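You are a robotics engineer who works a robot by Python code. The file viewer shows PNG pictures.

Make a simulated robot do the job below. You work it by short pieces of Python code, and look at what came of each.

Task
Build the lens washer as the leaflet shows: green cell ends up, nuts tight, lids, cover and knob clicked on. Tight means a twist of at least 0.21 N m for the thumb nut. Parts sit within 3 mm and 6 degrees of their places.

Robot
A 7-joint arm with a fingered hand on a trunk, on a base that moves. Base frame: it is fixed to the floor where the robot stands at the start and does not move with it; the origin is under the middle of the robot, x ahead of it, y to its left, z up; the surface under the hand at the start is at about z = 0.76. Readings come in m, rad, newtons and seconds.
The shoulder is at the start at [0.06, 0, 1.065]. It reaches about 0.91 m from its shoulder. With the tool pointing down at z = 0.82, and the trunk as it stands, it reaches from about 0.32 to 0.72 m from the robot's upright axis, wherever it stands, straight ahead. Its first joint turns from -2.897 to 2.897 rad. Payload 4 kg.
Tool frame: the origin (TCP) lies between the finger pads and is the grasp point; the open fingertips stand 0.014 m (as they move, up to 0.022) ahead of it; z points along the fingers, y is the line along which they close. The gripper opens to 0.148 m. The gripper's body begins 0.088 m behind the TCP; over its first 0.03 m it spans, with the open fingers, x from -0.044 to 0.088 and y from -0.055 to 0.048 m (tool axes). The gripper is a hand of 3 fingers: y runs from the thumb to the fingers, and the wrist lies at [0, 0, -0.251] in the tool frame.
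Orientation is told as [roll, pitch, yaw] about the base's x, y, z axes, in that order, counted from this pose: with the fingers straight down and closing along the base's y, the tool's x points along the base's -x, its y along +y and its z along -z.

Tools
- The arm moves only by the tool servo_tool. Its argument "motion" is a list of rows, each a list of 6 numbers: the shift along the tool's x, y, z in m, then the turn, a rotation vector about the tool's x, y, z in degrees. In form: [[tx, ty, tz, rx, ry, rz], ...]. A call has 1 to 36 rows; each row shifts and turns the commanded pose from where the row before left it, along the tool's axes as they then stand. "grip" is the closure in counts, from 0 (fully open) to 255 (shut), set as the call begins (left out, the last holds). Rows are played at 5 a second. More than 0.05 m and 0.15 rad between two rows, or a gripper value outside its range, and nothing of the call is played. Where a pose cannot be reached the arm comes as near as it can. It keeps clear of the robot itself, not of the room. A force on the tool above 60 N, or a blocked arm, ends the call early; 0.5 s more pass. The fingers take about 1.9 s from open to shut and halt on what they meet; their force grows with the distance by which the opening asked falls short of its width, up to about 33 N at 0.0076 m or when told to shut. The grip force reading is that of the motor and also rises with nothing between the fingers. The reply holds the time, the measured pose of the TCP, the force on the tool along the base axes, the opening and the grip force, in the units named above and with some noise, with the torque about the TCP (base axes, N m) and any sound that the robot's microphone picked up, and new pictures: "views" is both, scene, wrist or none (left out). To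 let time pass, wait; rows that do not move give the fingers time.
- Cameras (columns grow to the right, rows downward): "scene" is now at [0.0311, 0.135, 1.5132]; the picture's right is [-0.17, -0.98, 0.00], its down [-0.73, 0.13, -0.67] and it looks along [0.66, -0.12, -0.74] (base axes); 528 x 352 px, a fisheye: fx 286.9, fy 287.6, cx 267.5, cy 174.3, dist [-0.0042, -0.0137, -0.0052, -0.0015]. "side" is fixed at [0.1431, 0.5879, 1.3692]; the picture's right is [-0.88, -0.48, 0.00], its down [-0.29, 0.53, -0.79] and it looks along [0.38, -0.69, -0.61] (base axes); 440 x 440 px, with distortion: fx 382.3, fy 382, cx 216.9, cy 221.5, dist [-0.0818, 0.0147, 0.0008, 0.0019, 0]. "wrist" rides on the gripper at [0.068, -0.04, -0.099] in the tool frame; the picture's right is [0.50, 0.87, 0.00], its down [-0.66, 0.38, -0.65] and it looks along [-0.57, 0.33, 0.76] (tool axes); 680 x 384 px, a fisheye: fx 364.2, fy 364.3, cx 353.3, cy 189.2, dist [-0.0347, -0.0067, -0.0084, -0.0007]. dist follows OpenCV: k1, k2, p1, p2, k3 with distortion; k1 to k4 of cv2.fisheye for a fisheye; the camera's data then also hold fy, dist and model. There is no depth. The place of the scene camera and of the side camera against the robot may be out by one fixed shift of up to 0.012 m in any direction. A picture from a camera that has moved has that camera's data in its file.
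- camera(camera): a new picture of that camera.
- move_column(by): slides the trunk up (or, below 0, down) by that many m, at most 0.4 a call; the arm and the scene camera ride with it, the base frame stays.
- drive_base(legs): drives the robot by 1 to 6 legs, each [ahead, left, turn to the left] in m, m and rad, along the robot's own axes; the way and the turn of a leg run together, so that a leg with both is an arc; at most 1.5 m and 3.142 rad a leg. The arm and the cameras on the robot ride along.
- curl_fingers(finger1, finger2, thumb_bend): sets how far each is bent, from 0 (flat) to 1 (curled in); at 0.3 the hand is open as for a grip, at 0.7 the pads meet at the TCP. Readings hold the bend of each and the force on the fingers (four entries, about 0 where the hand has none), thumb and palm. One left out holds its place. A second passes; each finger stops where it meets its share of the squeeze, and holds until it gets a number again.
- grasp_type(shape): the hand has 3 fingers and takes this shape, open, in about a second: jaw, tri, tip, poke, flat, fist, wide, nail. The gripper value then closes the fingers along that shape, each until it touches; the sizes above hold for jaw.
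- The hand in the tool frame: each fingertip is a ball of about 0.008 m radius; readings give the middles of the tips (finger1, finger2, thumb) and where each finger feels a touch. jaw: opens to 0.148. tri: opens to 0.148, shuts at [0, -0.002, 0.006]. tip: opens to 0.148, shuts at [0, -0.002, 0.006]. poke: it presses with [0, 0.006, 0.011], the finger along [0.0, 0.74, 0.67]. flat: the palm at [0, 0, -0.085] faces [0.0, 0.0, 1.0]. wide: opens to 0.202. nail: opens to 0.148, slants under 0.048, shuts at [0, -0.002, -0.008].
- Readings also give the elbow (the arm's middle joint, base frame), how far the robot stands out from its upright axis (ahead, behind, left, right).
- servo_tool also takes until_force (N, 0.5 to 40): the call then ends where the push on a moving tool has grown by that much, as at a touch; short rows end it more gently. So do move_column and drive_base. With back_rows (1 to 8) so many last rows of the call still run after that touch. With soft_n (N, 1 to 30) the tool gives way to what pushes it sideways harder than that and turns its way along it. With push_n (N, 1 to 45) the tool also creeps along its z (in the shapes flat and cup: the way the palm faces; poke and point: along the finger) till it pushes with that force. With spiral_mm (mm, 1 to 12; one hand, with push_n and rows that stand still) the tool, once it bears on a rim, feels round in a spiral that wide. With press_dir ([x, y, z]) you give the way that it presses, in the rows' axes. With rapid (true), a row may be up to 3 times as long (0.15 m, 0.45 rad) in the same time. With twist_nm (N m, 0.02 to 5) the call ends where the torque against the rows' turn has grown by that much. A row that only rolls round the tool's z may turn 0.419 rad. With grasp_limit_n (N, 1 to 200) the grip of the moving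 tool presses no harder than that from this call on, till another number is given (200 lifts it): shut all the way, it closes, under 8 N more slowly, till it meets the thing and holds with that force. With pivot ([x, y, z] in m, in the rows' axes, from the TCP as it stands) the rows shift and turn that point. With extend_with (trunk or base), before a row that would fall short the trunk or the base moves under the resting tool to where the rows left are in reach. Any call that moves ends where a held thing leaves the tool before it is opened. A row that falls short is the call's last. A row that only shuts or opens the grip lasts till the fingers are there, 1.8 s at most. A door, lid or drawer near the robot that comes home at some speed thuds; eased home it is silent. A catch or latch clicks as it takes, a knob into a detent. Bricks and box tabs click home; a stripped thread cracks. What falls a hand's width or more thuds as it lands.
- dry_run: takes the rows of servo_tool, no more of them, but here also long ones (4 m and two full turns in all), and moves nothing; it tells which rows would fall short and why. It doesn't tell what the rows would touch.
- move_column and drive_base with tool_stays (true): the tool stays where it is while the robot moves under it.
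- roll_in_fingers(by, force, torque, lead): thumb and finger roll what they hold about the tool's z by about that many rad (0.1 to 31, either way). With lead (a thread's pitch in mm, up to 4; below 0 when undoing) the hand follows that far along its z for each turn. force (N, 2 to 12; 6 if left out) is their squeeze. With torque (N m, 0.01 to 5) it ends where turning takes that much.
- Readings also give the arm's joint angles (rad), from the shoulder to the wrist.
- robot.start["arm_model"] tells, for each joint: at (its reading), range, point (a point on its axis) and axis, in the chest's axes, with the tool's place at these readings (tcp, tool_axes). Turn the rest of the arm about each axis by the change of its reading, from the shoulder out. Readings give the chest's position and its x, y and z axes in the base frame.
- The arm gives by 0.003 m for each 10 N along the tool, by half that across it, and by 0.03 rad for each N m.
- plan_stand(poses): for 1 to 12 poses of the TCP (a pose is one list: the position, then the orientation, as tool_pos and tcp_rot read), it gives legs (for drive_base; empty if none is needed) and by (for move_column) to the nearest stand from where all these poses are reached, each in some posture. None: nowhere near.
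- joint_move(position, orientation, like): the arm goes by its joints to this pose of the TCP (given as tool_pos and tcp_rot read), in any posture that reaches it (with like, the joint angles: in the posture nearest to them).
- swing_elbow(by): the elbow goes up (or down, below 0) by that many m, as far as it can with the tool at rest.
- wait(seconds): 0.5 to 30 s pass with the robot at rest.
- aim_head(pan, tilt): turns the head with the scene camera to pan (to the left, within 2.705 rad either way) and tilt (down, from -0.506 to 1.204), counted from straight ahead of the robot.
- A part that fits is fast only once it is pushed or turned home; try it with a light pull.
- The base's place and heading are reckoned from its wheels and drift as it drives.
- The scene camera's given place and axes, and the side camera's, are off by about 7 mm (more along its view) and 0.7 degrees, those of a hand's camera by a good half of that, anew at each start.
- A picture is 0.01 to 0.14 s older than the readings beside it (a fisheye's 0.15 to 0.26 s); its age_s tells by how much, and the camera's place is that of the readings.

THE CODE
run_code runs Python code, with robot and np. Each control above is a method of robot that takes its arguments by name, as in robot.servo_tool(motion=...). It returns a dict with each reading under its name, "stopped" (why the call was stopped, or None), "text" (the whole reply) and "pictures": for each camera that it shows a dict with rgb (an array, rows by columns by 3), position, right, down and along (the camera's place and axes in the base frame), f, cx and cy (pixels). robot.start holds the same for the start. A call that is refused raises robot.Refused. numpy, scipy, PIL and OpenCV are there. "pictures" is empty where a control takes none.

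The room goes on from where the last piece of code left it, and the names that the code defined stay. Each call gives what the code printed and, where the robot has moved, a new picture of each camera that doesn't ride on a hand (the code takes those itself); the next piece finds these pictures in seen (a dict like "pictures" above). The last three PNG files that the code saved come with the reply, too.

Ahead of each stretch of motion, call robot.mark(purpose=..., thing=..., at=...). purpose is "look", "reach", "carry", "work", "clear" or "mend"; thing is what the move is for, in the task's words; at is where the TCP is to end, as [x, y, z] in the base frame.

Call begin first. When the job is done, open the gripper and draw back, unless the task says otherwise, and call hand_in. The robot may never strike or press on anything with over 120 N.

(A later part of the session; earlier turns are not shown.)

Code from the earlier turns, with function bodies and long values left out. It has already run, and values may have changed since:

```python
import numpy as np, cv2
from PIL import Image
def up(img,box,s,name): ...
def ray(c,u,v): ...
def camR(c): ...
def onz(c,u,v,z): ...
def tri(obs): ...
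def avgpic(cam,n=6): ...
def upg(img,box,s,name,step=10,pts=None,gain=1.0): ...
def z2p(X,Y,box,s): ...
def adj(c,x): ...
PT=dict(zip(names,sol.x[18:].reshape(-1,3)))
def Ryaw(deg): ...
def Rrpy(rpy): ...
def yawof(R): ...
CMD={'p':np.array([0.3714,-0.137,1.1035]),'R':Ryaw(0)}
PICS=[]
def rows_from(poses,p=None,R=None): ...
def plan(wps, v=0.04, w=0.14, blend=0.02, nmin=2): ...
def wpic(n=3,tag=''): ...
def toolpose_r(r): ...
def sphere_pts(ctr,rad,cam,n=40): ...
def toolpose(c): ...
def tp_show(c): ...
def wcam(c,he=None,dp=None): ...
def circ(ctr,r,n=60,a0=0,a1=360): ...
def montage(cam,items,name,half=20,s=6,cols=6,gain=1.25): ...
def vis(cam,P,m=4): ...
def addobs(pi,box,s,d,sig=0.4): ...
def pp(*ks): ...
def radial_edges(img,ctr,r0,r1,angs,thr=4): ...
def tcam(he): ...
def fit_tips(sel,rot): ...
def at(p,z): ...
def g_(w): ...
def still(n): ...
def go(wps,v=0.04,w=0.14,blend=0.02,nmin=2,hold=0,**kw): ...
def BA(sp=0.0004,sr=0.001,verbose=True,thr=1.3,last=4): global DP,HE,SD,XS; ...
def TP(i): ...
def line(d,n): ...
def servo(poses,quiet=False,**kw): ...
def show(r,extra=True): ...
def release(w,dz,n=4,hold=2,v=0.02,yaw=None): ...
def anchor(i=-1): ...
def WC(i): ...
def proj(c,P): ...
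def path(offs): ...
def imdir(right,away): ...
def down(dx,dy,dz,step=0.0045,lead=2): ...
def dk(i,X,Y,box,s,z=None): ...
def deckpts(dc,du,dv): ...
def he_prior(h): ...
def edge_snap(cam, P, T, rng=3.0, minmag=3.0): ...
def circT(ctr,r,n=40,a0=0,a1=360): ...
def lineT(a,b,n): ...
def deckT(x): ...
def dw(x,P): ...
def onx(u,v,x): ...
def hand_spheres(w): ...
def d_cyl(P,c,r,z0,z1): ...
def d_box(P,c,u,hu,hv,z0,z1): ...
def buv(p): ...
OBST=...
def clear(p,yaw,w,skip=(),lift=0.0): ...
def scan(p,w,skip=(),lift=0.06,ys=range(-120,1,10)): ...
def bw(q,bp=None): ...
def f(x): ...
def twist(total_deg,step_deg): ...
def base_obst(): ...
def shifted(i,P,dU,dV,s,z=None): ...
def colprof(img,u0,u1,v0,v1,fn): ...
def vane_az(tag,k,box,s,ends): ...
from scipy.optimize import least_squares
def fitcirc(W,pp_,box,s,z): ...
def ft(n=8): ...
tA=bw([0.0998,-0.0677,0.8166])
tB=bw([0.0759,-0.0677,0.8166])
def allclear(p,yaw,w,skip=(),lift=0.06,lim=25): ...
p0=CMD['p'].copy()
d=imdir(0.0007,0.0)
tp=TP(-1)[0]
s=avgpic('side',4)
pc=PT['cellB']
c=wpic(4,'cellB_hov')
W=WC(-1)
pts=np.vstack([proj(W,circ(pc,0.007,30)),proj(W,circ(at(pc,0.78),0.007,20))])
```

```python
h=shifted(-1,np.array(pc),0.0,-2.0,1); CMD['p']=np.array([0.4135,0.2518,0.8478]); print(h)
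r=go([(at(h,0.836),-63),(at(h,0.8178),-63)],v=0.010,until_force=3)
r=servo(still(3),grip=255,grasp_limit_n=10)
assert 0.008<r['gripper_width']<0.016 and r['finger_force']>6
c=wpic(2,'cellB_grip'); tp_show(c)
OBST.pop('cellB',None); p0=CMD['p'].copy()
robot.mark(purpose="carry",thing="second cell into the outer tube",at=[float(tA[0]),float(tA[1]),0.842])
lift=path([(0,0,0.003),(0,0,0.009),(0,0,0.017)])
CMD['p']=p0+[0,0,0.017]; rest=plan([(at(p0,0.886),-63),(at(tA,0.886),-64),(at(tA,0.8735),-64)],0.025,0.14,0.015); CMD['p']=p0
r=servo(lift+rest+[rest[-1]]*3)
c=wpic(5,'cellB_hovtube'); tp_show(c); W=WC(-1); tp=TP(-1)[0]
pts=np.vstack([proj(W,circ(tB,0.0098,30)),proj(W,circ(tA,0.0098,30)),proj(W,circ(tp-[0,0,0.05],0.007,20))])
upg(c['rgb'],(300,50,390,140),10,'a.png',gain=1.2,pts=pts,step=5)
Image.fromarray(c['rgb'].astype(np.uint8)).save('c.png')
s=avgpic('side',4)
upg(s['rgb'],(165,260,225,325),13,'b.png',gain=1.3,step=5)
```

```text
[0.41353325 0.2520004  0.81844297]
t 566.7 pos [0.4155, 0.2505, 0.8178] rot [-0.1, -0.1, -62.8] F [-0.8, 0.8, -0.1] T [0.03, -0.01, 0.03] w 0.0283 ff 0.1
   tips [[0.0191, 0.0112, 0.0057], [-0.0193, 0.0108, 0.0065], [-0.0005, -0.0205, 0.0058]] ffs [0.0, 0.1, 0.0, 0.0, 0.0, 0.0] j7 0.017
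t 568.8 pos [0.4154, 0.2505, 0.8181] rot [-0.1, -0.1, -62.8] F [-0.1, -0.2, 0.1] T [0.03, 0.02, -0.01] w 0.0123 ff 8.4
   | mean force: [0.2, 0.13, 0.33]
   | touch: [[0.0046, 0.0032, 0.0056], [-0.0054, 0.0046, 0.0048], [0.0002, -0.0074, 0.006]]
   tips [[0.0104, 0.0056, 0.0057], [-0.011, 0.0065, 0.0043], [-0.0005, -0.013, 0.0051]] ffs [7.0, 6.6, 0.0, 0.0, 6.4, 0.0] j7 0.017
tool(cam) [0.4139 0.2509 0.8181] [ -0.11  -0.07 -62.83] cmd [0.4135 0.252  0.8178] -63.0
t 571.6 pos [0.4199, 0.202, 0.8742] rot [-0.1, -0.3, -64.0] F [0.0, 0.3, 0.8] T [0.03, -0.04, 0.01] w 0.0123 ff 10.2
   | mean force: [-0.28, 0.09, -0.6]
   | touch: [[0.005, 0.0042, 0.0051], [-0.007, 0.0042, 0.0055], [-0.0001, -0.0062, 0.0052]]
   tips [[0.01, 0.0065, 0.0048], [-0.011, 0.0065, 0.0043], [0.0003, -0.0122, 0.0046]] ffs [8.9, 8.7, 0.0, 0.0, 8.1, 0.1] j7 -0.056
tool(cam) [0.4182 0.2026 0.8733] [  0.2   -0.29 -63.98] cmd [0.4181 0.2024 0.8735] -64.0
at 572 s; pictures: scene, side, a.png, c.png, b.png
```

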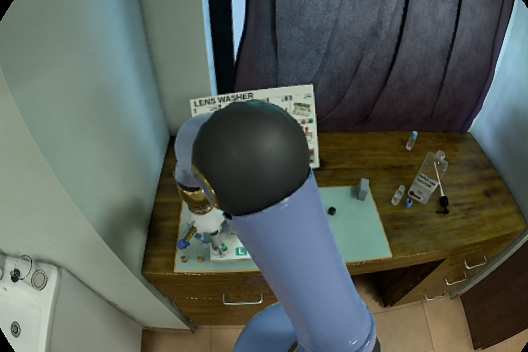

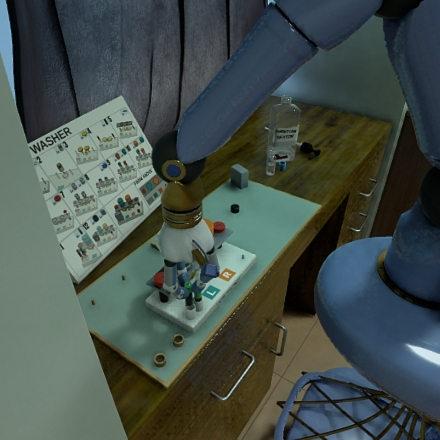

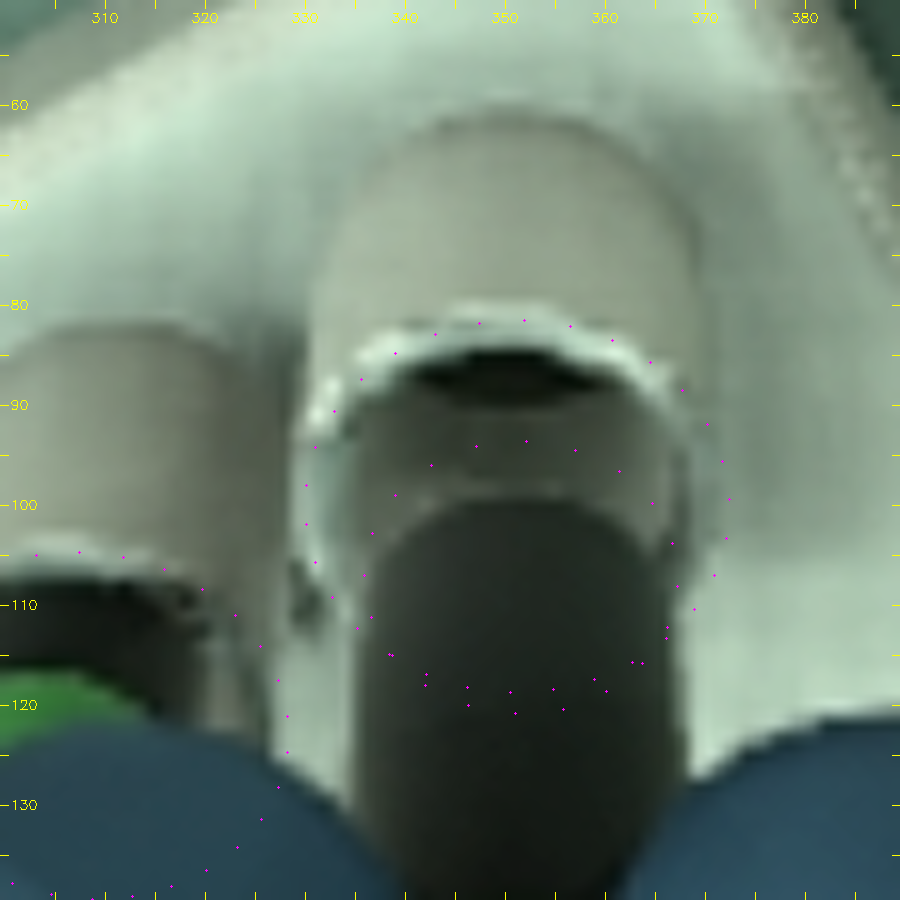

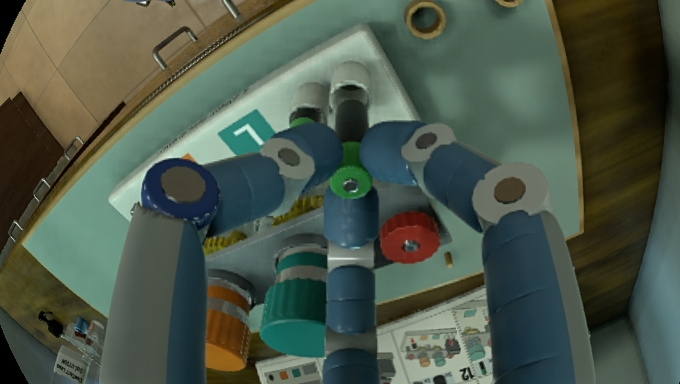

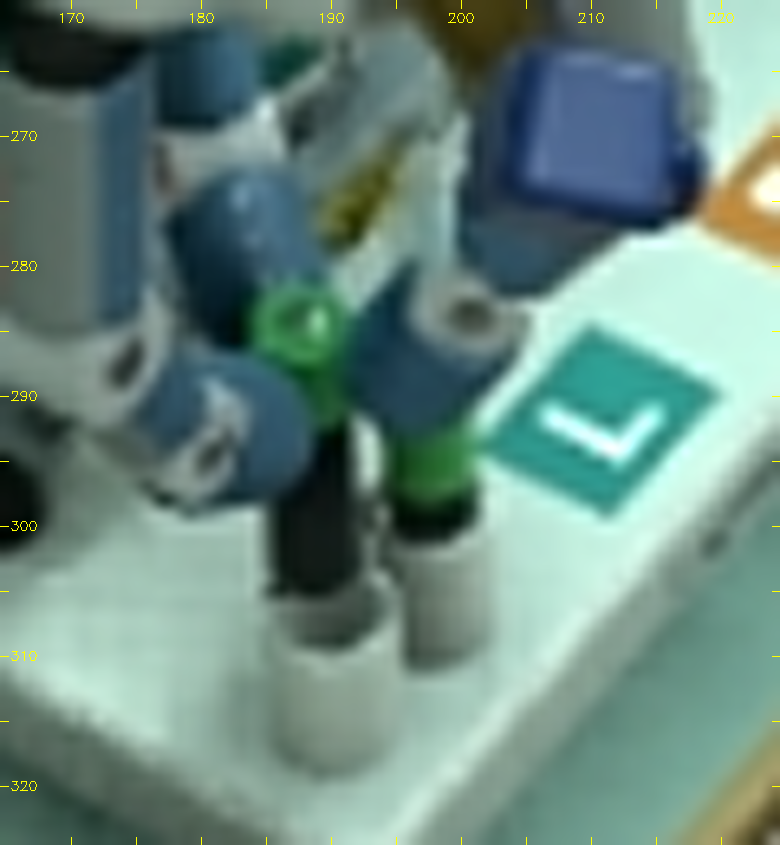

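```python
ims=[]
for tag in ('cellA_hovtube','cellB_grip','cellB_hovtube'):
    j=[k for k,p in enumerate(PICS) if p['tag']==tag][0]; W2=WC(j); t2=TP(j)[0]
    pts=np.vstack([proj(W2,circ(t2,0.007,24)),proj(W2,circ(t2-[0,0,0.017],0.007,24)),proj(W2,circ(t2-[0,0,0.05],0.007,24))])
    ims.append(upg(PICS[j]['rgb'],(325,85,377,205),8,None,gain=1.4,pts=pts,step=5))
Image.fromarray(np.hstack(ims)).save('a.png')
```

```text
at 572 s; pictures: a.png
```

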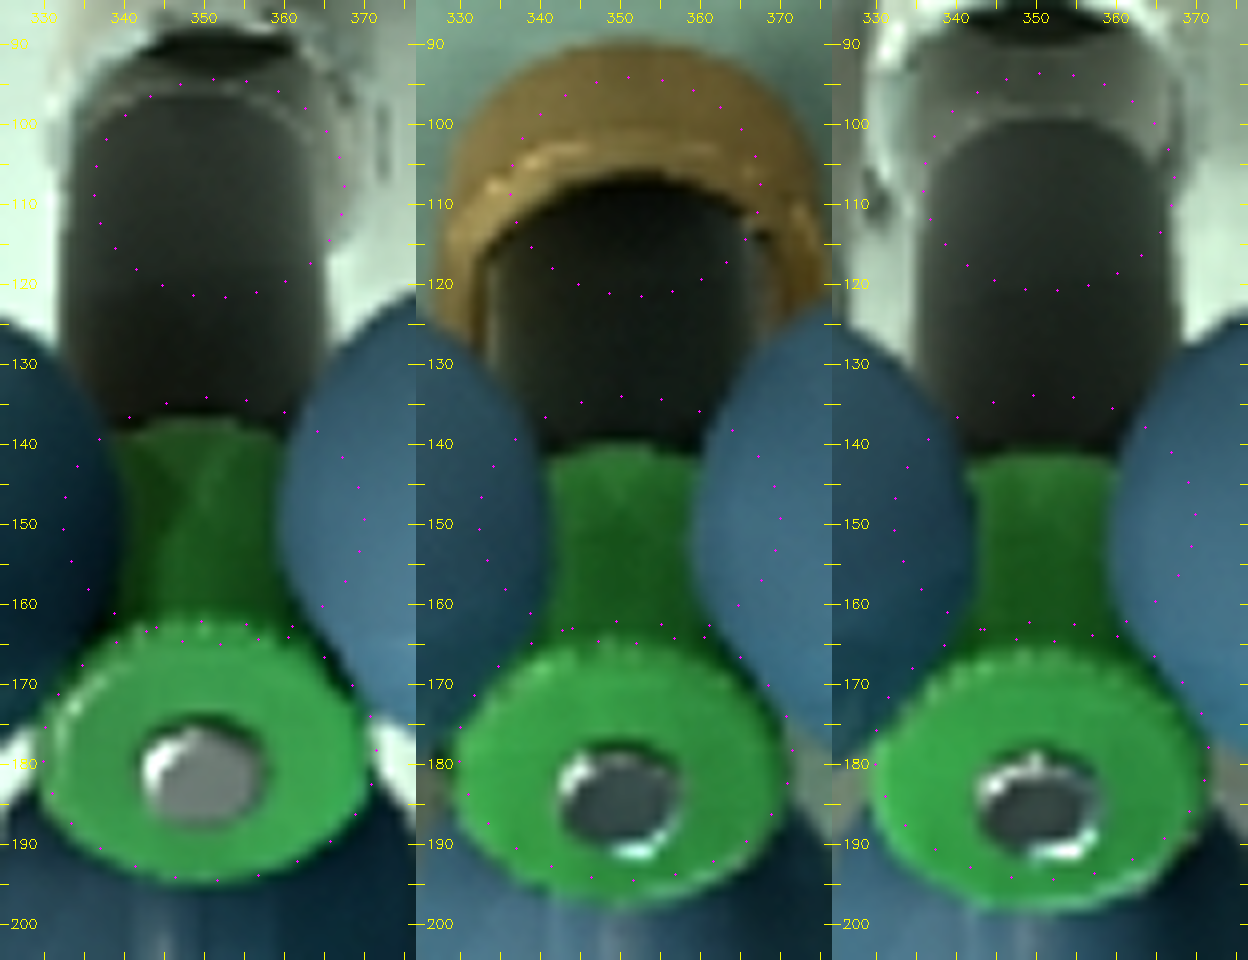

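```python
CMD['p']=np.array([0.4187,0.2024,0.8736]); d=imdir(-0.0007,-0.0021)
r=servo(down(d[0],d[1],-0.0345,step=0.004,lead=2),until_force=3)
c=wpic(4,'cellB_low'); tp_show(c); W=WC(-1); tp=TP(-1)[0]
upg(c['rgb'],(275,70,400,210),6,'a.png',gain=1.3,step=5)
s=avgpic('side',4)
upg(s['rgb'],(165,260,225,325),13,'b.png',gain=1.3,step=5)
```

```text
t 574.3 pos [0.4167, 0.2016, 0.8381] rot [0.1, 0.2, -64.1] F [0.8, 0.0, -0.9] T [-0.01, 0.03, 0.0] w 0.0123 ff 10.0
   | touch: [[0.0051, 0.0042, 0.0056], [-0.0068, 0.0052, 0.0046], [-0.0001, -0.0071, 0.0054]]
   tips [[0.01, 0.0065, 0.0048], [-0.011, 0.0065, 0.0043], [0.0003, -0.0122, 0.0046]] ffs [8.9, 8.8, 0.1, 0.1, 8.2, 0.0] j7 -0.08
tool(cam) [0.4178 0.2026 0.8394] [ 2.300e-01  2.000e-02 -6.402e+01] cmd [0.4166 0.203  0.8391] -64.0
at 574 s; pictures: scene, side, a.png, b.png
```

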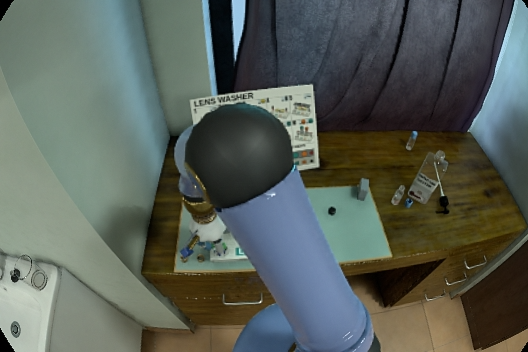

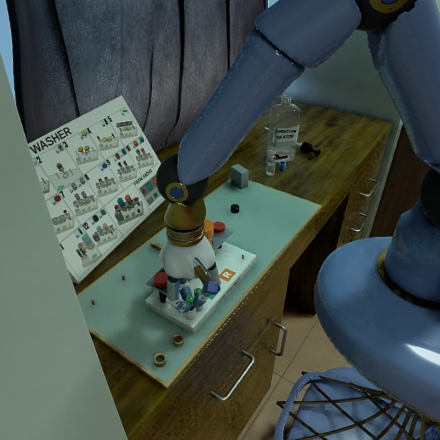

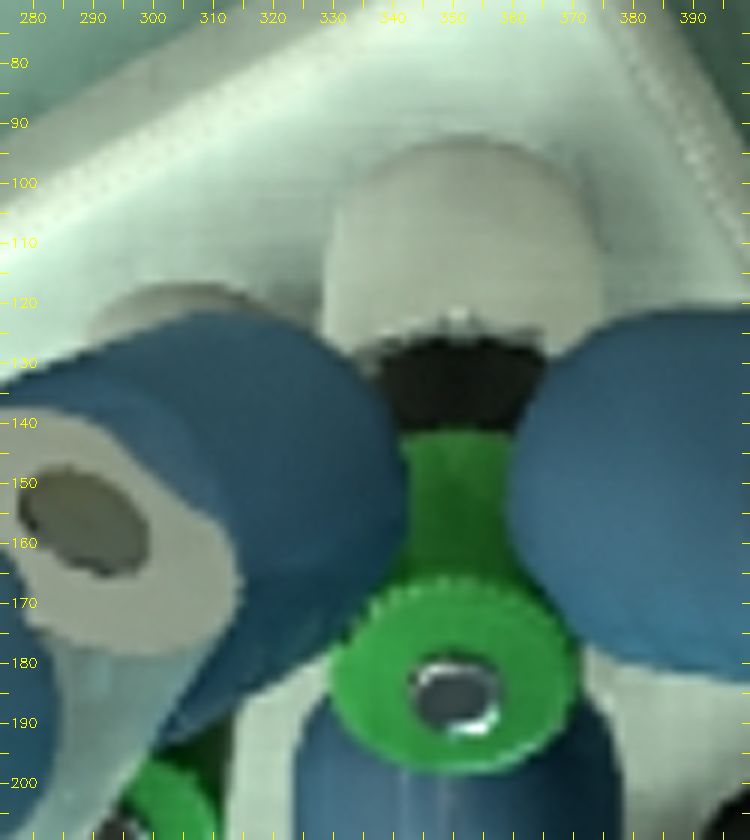

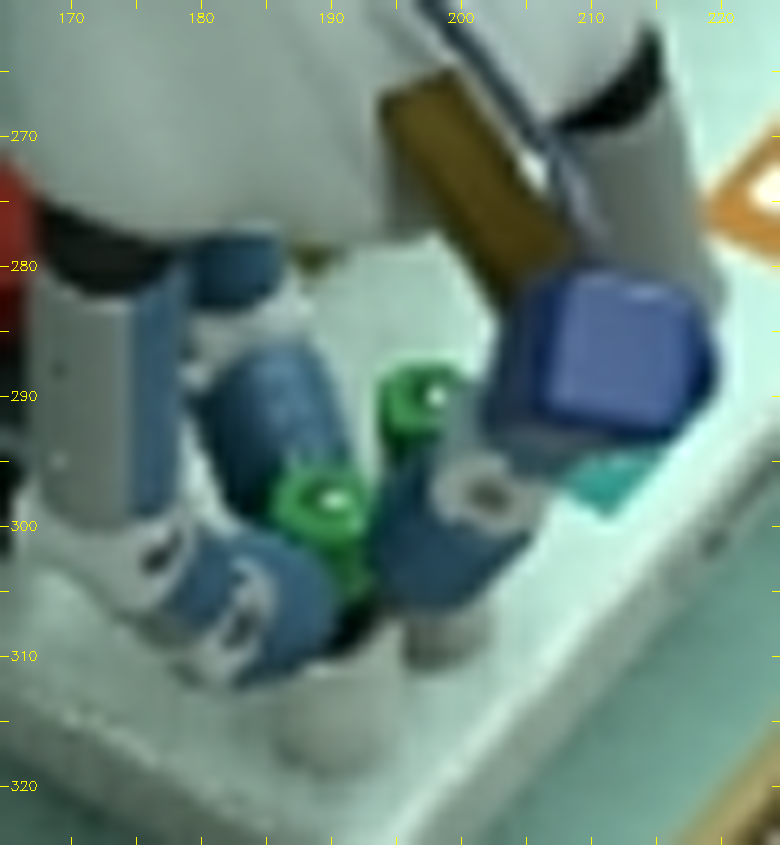

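```python
robot.mark(purpose="clear",thing="second cell",at=[float(CMD['p'][0]),float(CMD['p'][1]),0.885])
r=servo(path([(0,0,z) for z in (0,0,0.003,0.013,0.028,0.040,0.046,0.046,0.046)]),grip=g_(0.026))
c=wpic(6,'cells_in'); tp_show(c); W=WC(-1); tp=TP(-1)[0]
pts=np.vstack([proj(W,circ(tB,0.0098,30)),proj(W,circ(tA,0.0098,30)),proj(W,circ(at(tA,0.840),0.007,20)),proj(W,circ(at(tB,0.840),0.007,20))])
upg(c['rgb'],(270,40,390,160),8,'a.png',gain=1.2,pts=pts,step=5)
Image.fromarray(c['rgb'].astype(np.uint8)).save('c.png')
s=avgpic('side',4)
upg(s['rgb'],(165,260,225,325),13,'b.png',gain=1.3,step=5)
```

```text
t 577.1 pos [0.4163, 0.2015, 0.8863] rot [0.2, 0.2, -63.9] F [0.3, 0.3, -1.1] T [-0.02, 0.0, 0.0] w 0.0254 ff 0.1
   | mean force: [-0.03, -0.21, 0.42]
   tips [[0.0177, 0.0095, 0.0069], [-0.0174, 0.0097, 0.0068], [0.0008, -0.0211, 0.0059]] ffs [0.0, 0.1, 0.1, 0.0, 0.0, 0.1] j7 -0.051
tool(cam) [0.4165 0.2023 0.8853] [ 3.200e-01  6.000e-02 -6.406e+01] cmd [0.4166 0.203  0.8851] -64.0
at 577 s; pictures: scene, side, a.png, c.png, b.png
```

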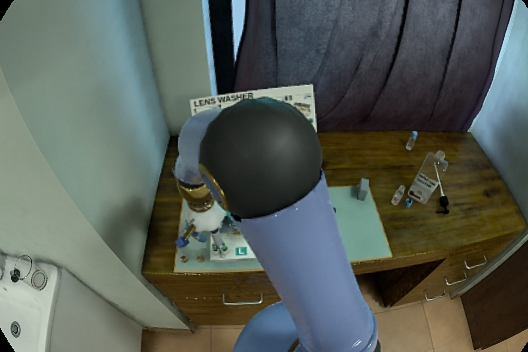

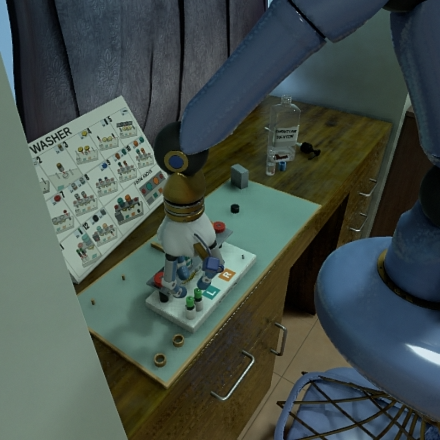

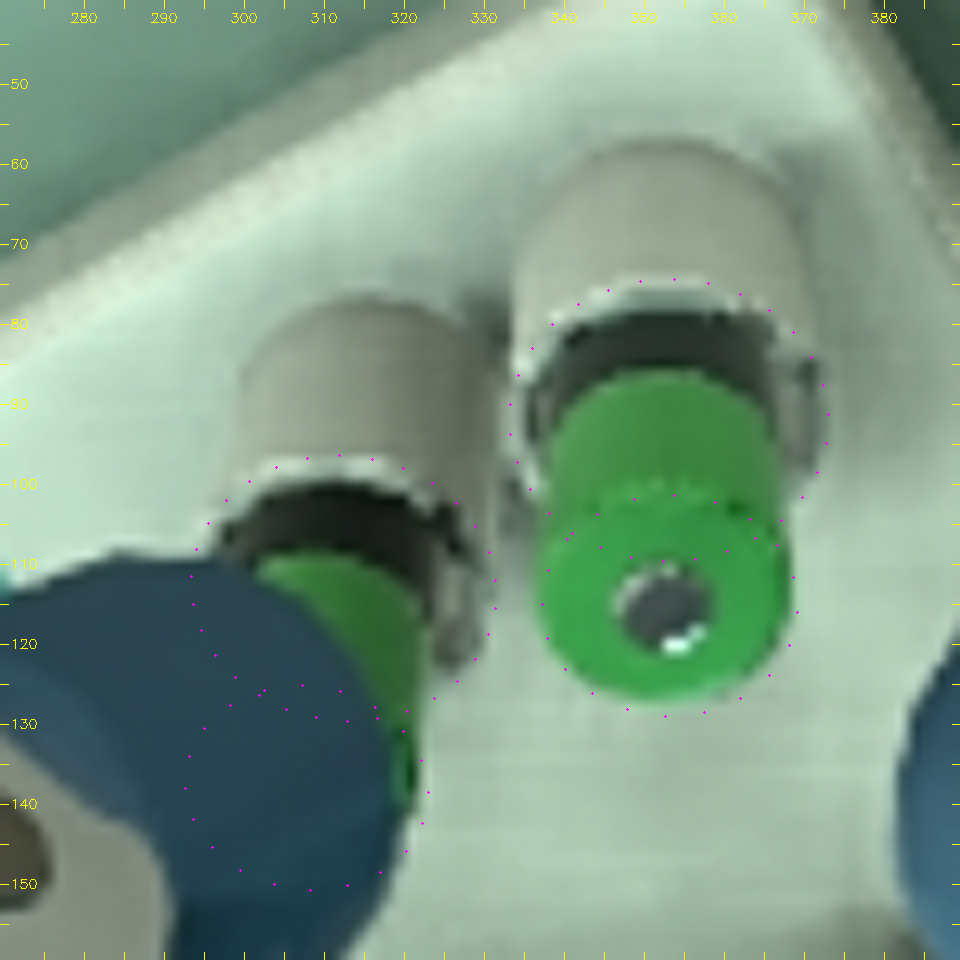

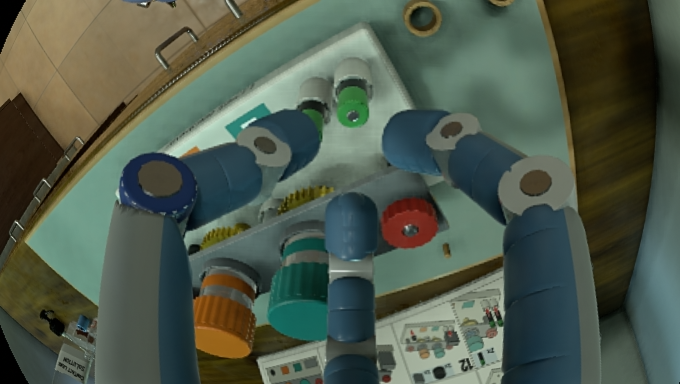

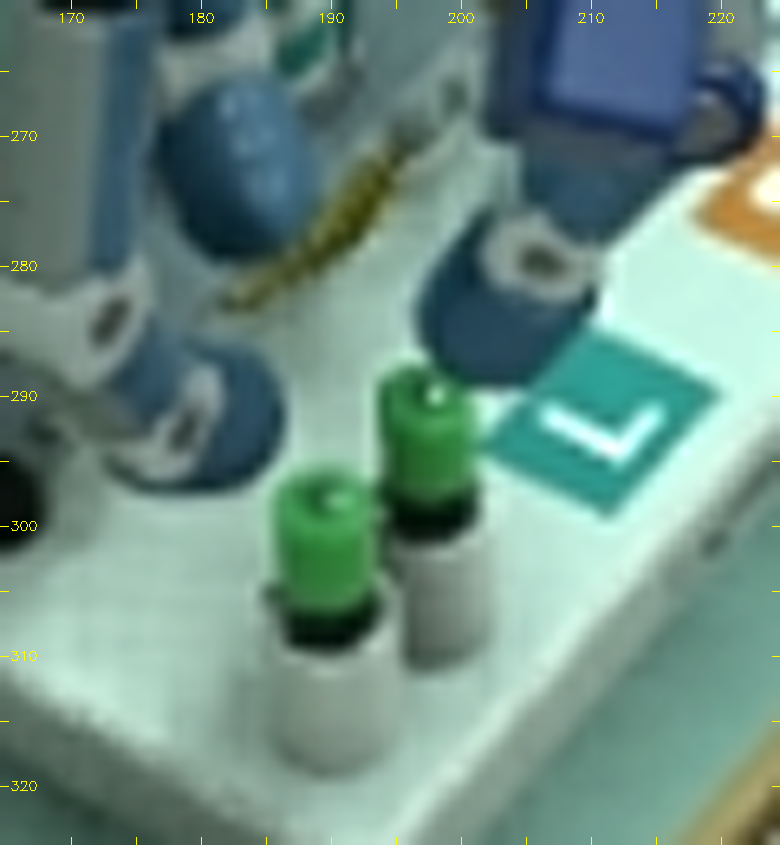

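```python
def idx(tag): return [k for k,p in enumerate(PICS) if p['tag']==tag][0]
print({k:np.round(v,4) for k,v in PT.items() if k.startswith('cov')})
a=upg(PICS[idx('lidT_in')]['rgb'],(365,200,570,370),5,None,gain=1.2,step=0); Image.fromarray(a[::-1,::-1]).save('a.png')
j=idx('lidT_hov'); W2=WC(j)
pts=proj(W2,np.array([PT['cov%d'%k] for k in (1,2,3,4)]))
upg(PICS[j]['rgb'],(385,155,535,305),6,'b.png',gain=1.6,pts=pts,step=5)
j=idx('baskT_hov'); W2=WC(j)
pts=proj(W2,np.array([PT['cov%d'%k] for k in (1,2,3,4)]))
upg(PICS[j]['rgb'],(400,294,490,384),10,'c.png',gain=1.6,pts=pts,step=5)
```

```text
{'cover': array([ 0.567 , -0.2949,  0.8216]), 'cov1': array([ 0.5394, -0.2959,  0.8216]), 'cov2': array([ 0.5483, -0.2717,  0.8236]), 'cov3': array([ 0.5935, -0.2932,  0.8248]), 'cov4': array([ 0.5819, -0.316 ,  0.8248])}
at 577 s; pictures: a.png, b.png, c.png
```

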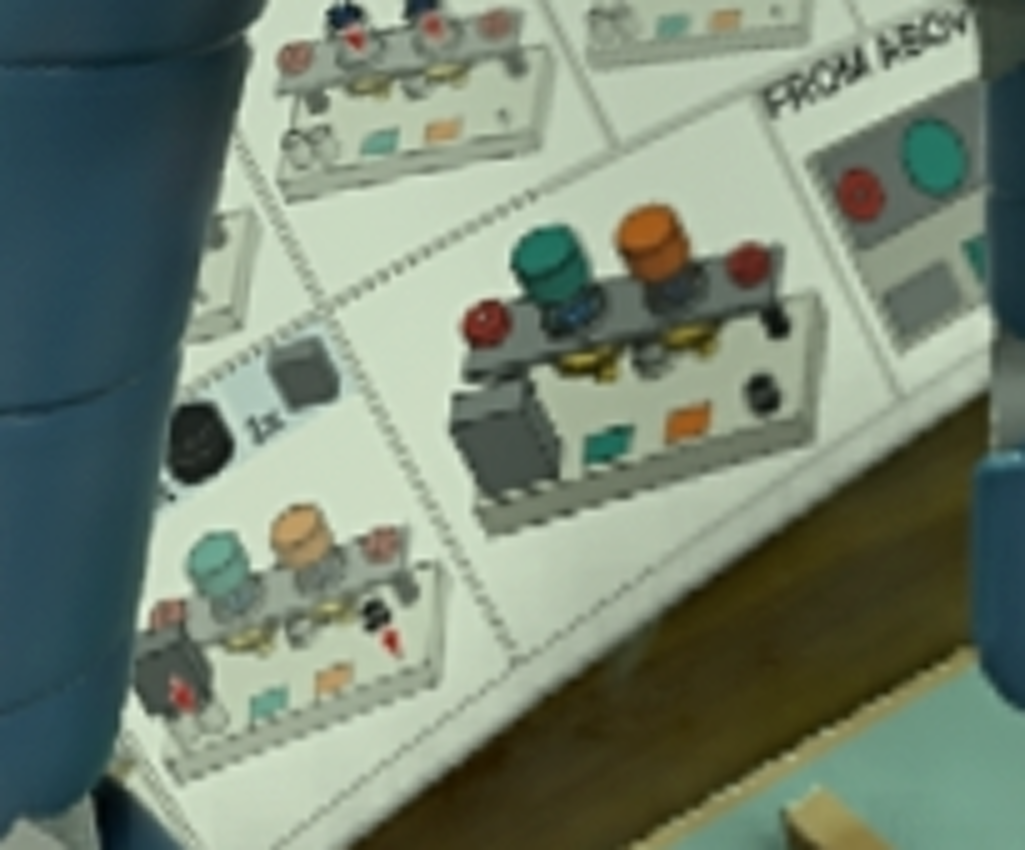

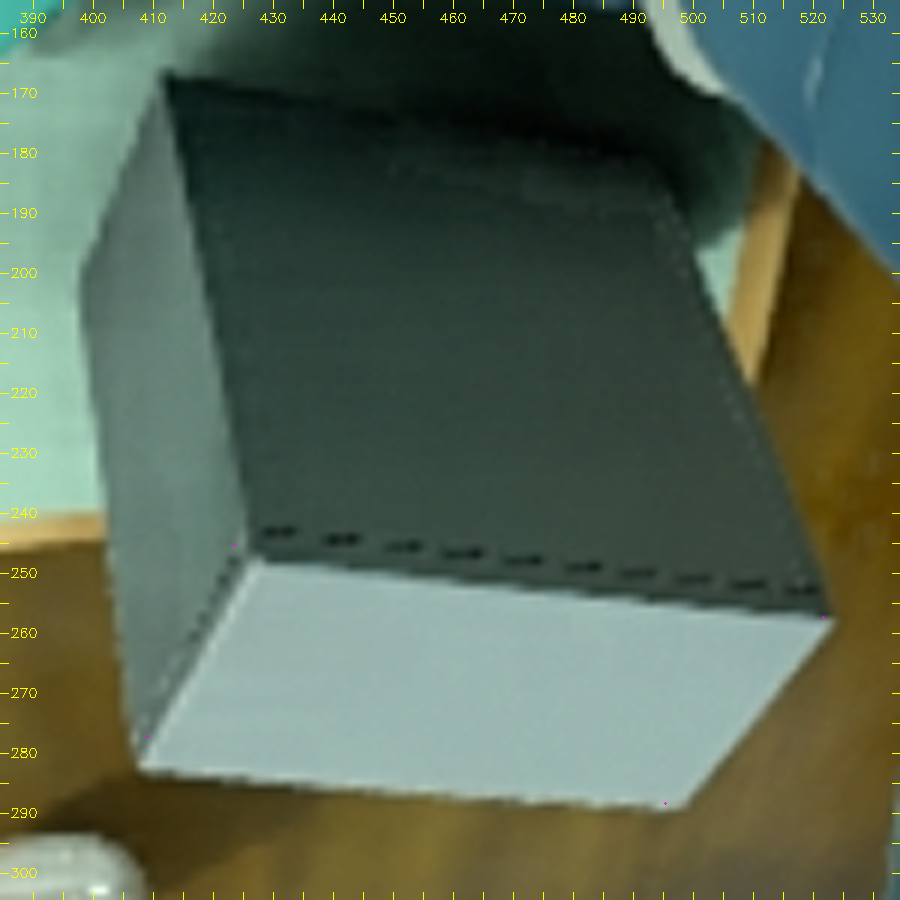

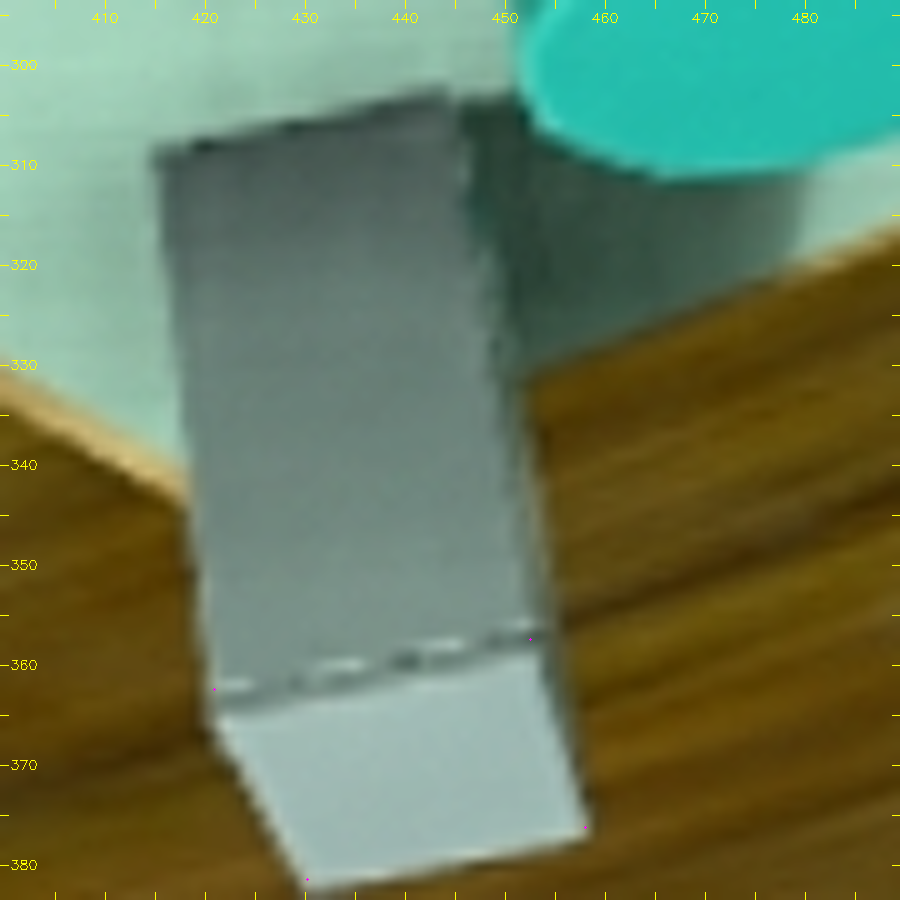

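```python
def boxc(x):
    cx,cy,a,L,Wd,zt,zb=x; e=np.array([np.cos(a),np.sin(a),0]); n=np.array([-np.sin(a),np.cos(a),0]); o=np.array([cx,cy,0])
    C={}
    for k,(s,t) in {1:(-1,-1),2:(-1,1),3:(1,1),4:(1,-1)}.items():
        C['t%d'%k]=o+s*e*L/2+t*n*Wd/2+[0,0,zt]; C['b%d'%k]=o+s*e*L/2+t*n*Wd/2+[0,0,zb]
    return C
ob=[(idx('lidT_hov'),(385,155,535,305),6,{'t2':(253,558),'t3':(835,620),'t4':(680,810),'t1':(138,768),'b2':(162,72),'b1':(78,280)}),
    (idx('baskT_hov'),(400,294,490,384),10,{'t1':(207,718),'t2':(535,655),'t3':(592,835),'t4':(305,895),'b1':(150,148),'b2':(450,88)})]
def res(x):
    C=boxc(x[:7]); o=[]
    for m,(j,bx,s,d) in enumerate(ob):
        W2=WC(j)
        for k,(X,Y) in d.items(): o+=list(proj(W2,C[k]+x[7+3*m:10+3*m])-np.array(z2p(X,Y,bx,s)))
    return np.r_[o,x[7:]/0.0012*0.5,(x[6]-0.768)/0.0005*0.5]
o=least_squares(res,[0.566,-0.294,np.radians(-25.4),0.049,0.026,0.8233,0.768,0,0,0,0,0,0]); COV=o.x[:7]
print(np.round(COV,4),np.degrees(COV[2]),np.round(o.x[7:]*1e3,1),np.round(o.fun,1))
pin=bw([-0.0919,-0.0676,0.7997]); print(pin)
OBST['cell2']=('c',at(tA,0),0.007,0.79,0.842)
scan(at(PT['knob'],0.784),0.040,skip=('knob',),ys=range(-130,1,10))
scan(at(pin,0.807),0.036,ys=range(-130,1,10))
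j=idx('lidO_hov'); upg(PICS[j]['rgb'],(460,140,530,210),12,'a.png',gain=2.5,step=5)
j=idx('baskO_hovcup'); W2=WC(j); q=proj(W2,pin); print(q); x0,y0=int(q[0])-25,int(q[1])-25
upg(PICS[j]['rgb'],(x0,y0,x0+50,y0+50),16,'b.png',gain=1.0,step=5,pts=np.vstack([proj(W2,circ(pin,0.003,12)),proj(W2,circ(at(pin,0.7911),0.003,12))]))
```

```text
[ 0.5674 -0.2959 -0.4486  0.0506  0.0262  0.8236  0.7682] -25.7032407462934 [-0.7 -0.3  0.2  0.7  0.3  0.9] [ 0.3 -0.   0.1 -0.1  0.1 -0.4 -0.3  0.1 -0.  -0.3 -0.1  0.8  0.5  0.5
  0.2  0.5 -0.6 -0.  -0.  -0.6  0.1 -0.2 -0.5 -0.5 -0.3 -0.1  0.1  0.3
  0.1  0.4  0.2]
[0.40350178 0.01127201 0.7997    ]
-130: 50.8 cover; -120: 44.1 cover; -110: 39.8 cover; -100: 38.8 cover; -90: 41.3 cover; -80: 46.7 cover; -70: 54.2 cover; -60: 63.0 cover; -50: 72.5 cover; -40: 78.1 cover; -30: 68.4 cover; -20: 59.1 cover; -10: 50.8 cover; 0: 44.1 cover
-130: -9.8 deck; -120: -7.7 deck; -110: -4.4 lidO2; -100: 0.2 lidO2; -90: 1.9 base; -80: 1.9 base; -70: -3.7 deck; -60: -9.4 deck; -50: -12.0 deck; -40: -13.7 nutR2; -30: -13.3 nutR2; -20: -12.3 deck; -10: -9.8 deck; 0: -7.7 deck
[215.68212989  67.79765806]
at 577 s; pictures: a.png, b.png
```

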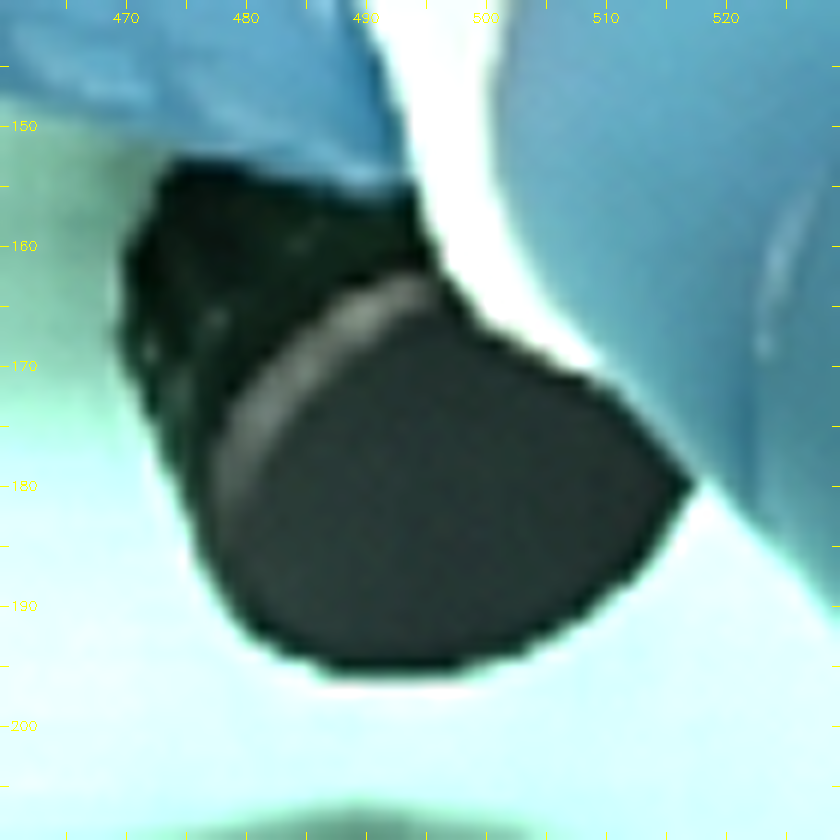

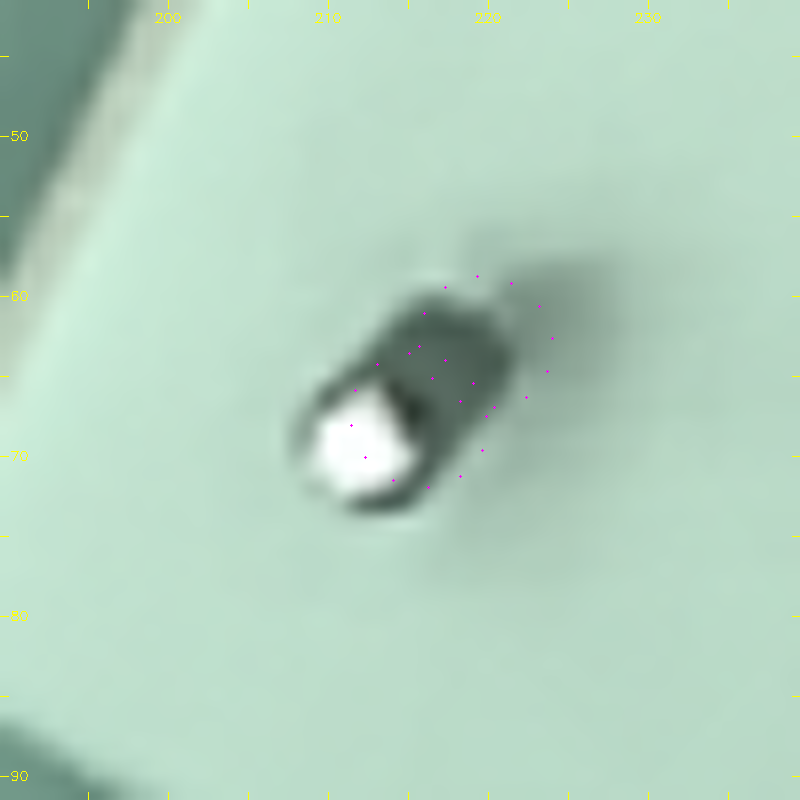

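```python
for y in (-100,-95,-90,-85,-80):
    for w in (0.020,0.032):
        print(y,w,allclear(at(pin,0.8075),y,w,lim=14))
# pin position from the wrist pictures taken since the base settled
for tag in ('impA_in2','baskO_hovcup','baskO_in','lidO_in','lidT_in','cellA_hovtube','impB_in'):
    j=idx(tag); print(tag,np.round(proj(WC(j),pin),1))
ims=[]
for tag in ('impA_in2','baskO_in','lidO_in','lidT_in','cellA_hovtube','impB_in'):
    j=idx(tag); W2=WC(j); q=proj(W2,pin); x0,y0=int(q[0])-16,int(q[1])-16
    ims.append(upg(PICS[j]['rgb'],(x0,y0,x0+32,y0+32),12,None,gain=1.0,step=5,pts=np.vstack([proj(W2,circ(at(pin,0.801),0.003,12)),proj(W2,circ(at(pin,0.7911),0.003,12))])))
Image.fromarray(np.vstack([np.hstack(ims[:3]),np.hstack(ims[3:])])).save('a.png')
```

```text
-100 0.02 [(2.4, 'base'), (4.5, 'lidO2'), (4.7, 'deck'), (6.9, 'ringR'), (8.5, 'cupO')]
-100 0.032 [(1.0, 'lidO2'), (2.4, 'base'), (3.2, 'deck'), (4.4, 'ringR'), (5.0, 'cupO'), (12.4, 'gearR')]
-95 0.02 [(2.4, 'base'), (7.1, 'deck'), (7.3, 'lidO2'), (9.3, 'ringR'), (11.3, 'cupO')]
-95 0.032 [(2.4, 'base'), (4.3, 'lidO2'), (6.3, 'deck'), (7.1, 'ringR'), (8.3, 'cupO')]
-90 0.02 [(2.4, 'base'), (9.9, 'deck'), (10.6, 'lidO2'), (12.3, 'ringR')]
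-90 0.032 [(2.4, 'base'), (8.1, 'lidO2'), (9.3, 'deck'), (10.4, 'ringR'), (12.1, 'cupO')]
-85 0.02 [(2.4, 'base'), (7.5, 'deck')]
-85 0.032 [(2.4, 'base'), (6.7, 'deck'), (12.3, 'lidO2')]
-80 0.02 [(2.4, 'base'), (4.1, 'deck')]
-80 0.032 [(2.4, 'base'), (3.8, 'deck')]
impA_in2 [221.9  59.8]
baskO_hovcup [215.7  67.8]
baskO_in [222.3  61.7]
lidO_in [233.4  94.8]
lidT_in [165.9 115. ]
cellA_hovtube [292.2 276.8]
impB_in [172.9 118. ]
at 577 s; pictures: a.png
```

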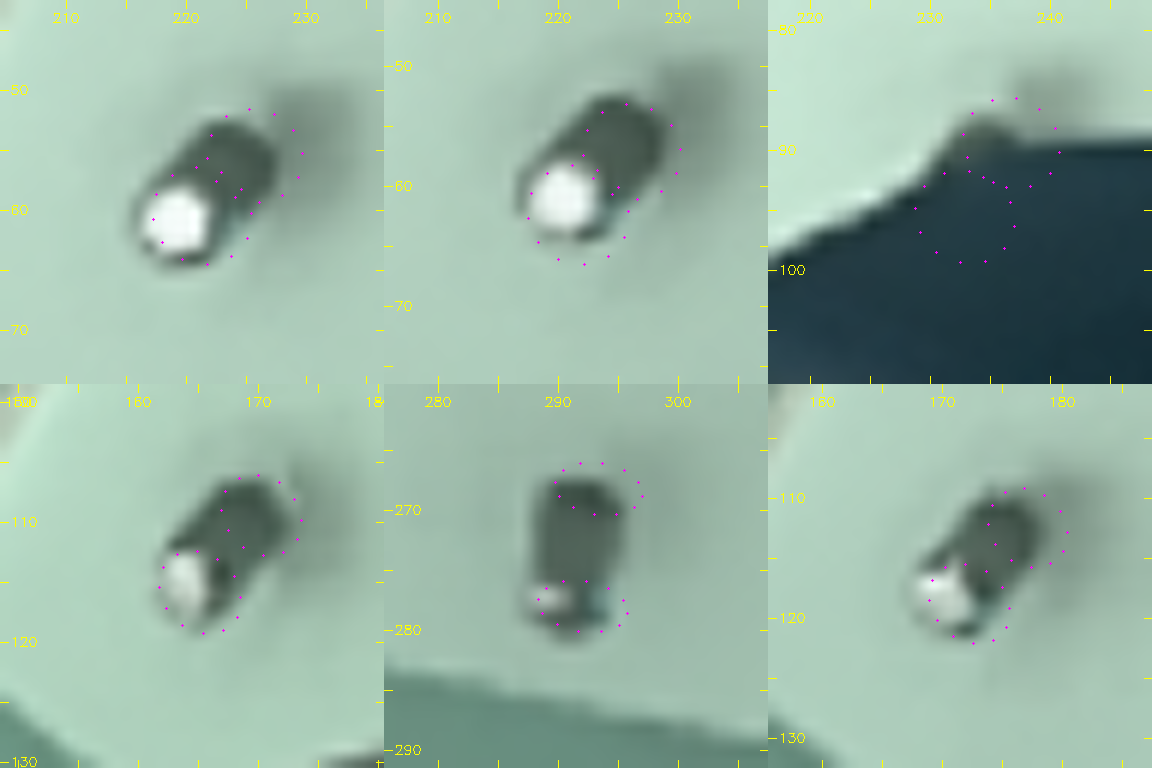

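```python
pin=np.array([0.4026,0.0108,0.801])
CMD['p']=np.array([0.4165,0.2025,0.8855]); pk=PT['knob']
robot.mark(purpose="reach",thing="knob",at=[float(pk[0]),float(pk[1]),0.7853])
wps=[((0.418,0.185,0.925),-68),((0.485,-0.08,0.92),-85),(at(pk,0.875),-89),(at(pk,0.816),-89)]
ps=plan(wps,blend=0.03); print(min(clear(p,yawof(R),0.038,('knob',))[0] for p,R in ps))
r=go(wps,hold=3,blend=0.03,grip=g_(0.038))
c=wpic(5,'knob_hov'); tp_show(c); W=WC(-1)
pts=np.vstack([proj(W,circ(pk,0.012,40)),proj(W,circ(at(pk,0.768),0.012,20))])
upg(c['rgb'],(310,80,395,170),10,'a.png',gain=1.8,pts=pts,step=5)
Image.fromarray(c['rgb'].astype(np.uint8)).save('c.png')
```

```text
19.5
t 580.6 pos [0.5154, -0.1702, 0.8144] rot [0.0, -0.1, -89.0] F [0.0, 0.2, 0.4] T [0.01, 0.02, 0.03] w 0.037 ff 0.0
   | mean force: [0.15, -0.12, 0.02]
   tips [[0.022, 0.013, 0.006], [-0.0231, 0.0129, 0.0055], [-0.0002, -0.0273, 0.0062]] ffs [0.1, 0.1, 0.0, 0.0, 0.1, 0.0] j7 -0.648
tool(cam) [ 0.5148 -0.1679  0.8145] [  0.11  -0.19 -88.97] cmd [ 0.5147 -0.1685  0.816 ] -89.0
at 581 s; pictures: scene, side, a.png, c.png
```

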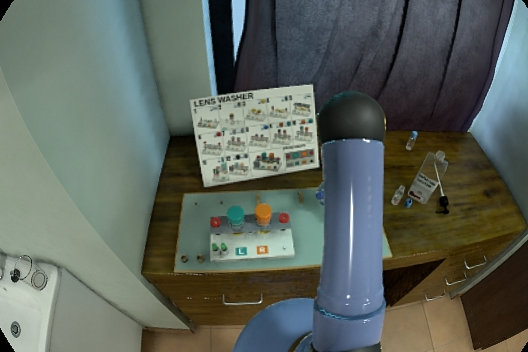

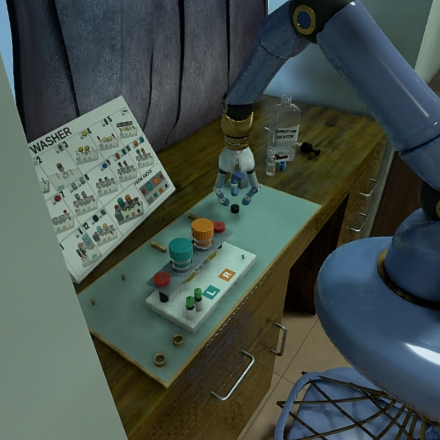

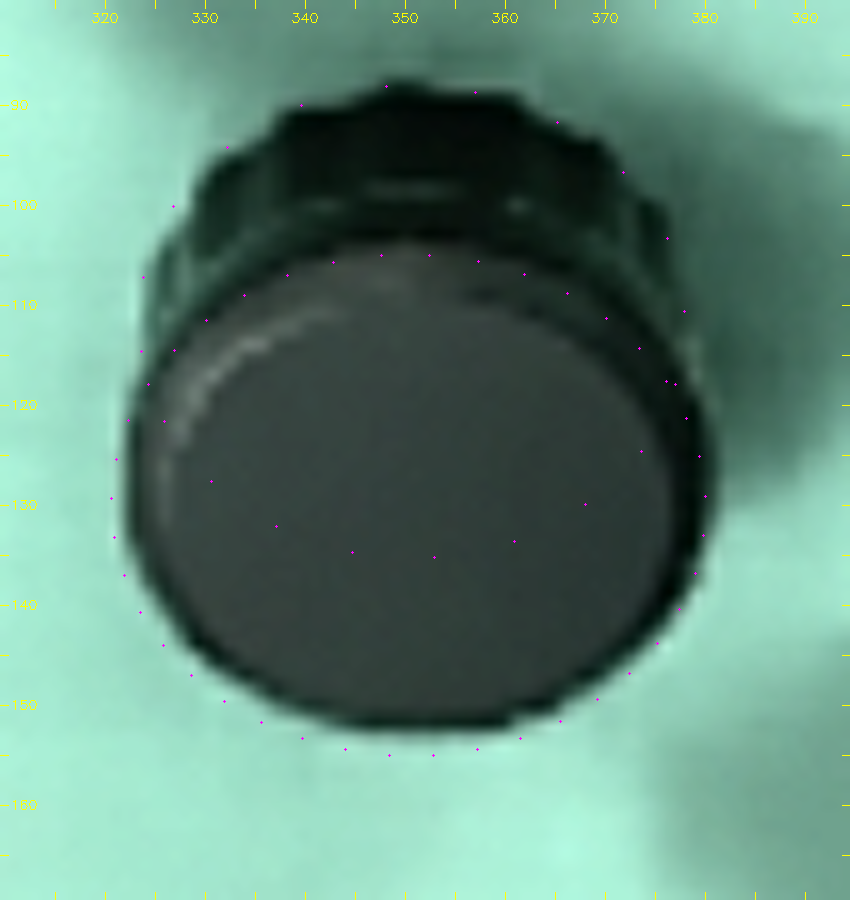

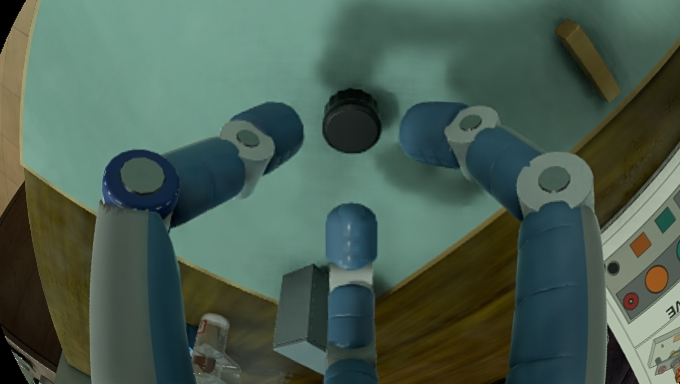

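```python
h=shifted(-1,np.array(pk),1.2,-0.8,1); CMD['p']=np.array([0.515,-0.1686,0.8148]); print(h)
r=go([(at(h,0.803),-89),(at(h,0.7852),-89)],v=0.010,until_force=3)
r=servo(still(3),grip=g_(0.006),grasp_limit_n=16)
c=wpic(3,'knob_grip'); tp_show(c)
upg(c['rgb'],(300,110,405,215),8,'a.png',gain=1.8,step=5,pts=proj(WC(-1),circ(TP(-1)[0]-[0,0,0.002],0.012,40)))
assert 0.015<r['gripper_width']<0.026 and r['finger_force']>10
OBST.pop('knob',None)
robot.mark(purpose="carry",thing="knob onto the pin",at=[float(pin[0]),float(pin[1]),0.8075])
wps=[(at(h,0.85),-89),((0.41,-0.06,0.872),-89),(at(pin,0.872),-89),(at(pin,0.829),-89)]
ps=plan(wps,blend=0.025); print(min(clear(p,yawof(R),0.022)  for p,R in ps))
```

```text
[ 0.51496143 -0.16796999  0.7835074 ]
t 582.4 pos [0.5154, -0.1685, 0.786] rot [0.0, -0.1, -89.0] F [-0.2, 0.1, 0.4] T [-0.04, 0.04, -0.02] w 0.037 ff 0.1
   tips [[0.022, 0.013, 0.006], [-0.0231, 0.0129, 0.0055], [-0.0002, -0.0273, 0.0062]] ffs [0.0, 0.0, 0.0, 0.1, 0.0, 0.0] j7 -0.658
t 583.8 pos [0.5155, -0.1685, 0.7857] rot [0.0, -0.1, -89.0] F [-0.3, -0.7, -0.5] T [-0.01, -0.03, -0.01] w 0.0186 ff 15.9
   | mean force: [-0.03, -0.17, 0.39]
   | touch: [[0.0097, 0.0058, 0.0054], [-0.0112, 0.0048, 0.0051], [0.0001, -0.0108, 0.0052]]
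   tips [[0.0154, 0.0079, 0.005], [-0.0148, 0.0078, 0.0061], [0.0001, -0.0164, 0.0049]] ffs [13.9, 14.4, 0.0, 0.0, 13.5, 0.0] j7 -0.658
tool(cam) [ 0.5155 -0.1667  0.7861] [ 4.000e-02 -1.400e-01 -8.898e+01] cmd [ 0.515  -0.168   0.7852] -89.0
(np.float64(11.8), 'lidO2')
at 584 s; pictures: scene, side, a.png
```

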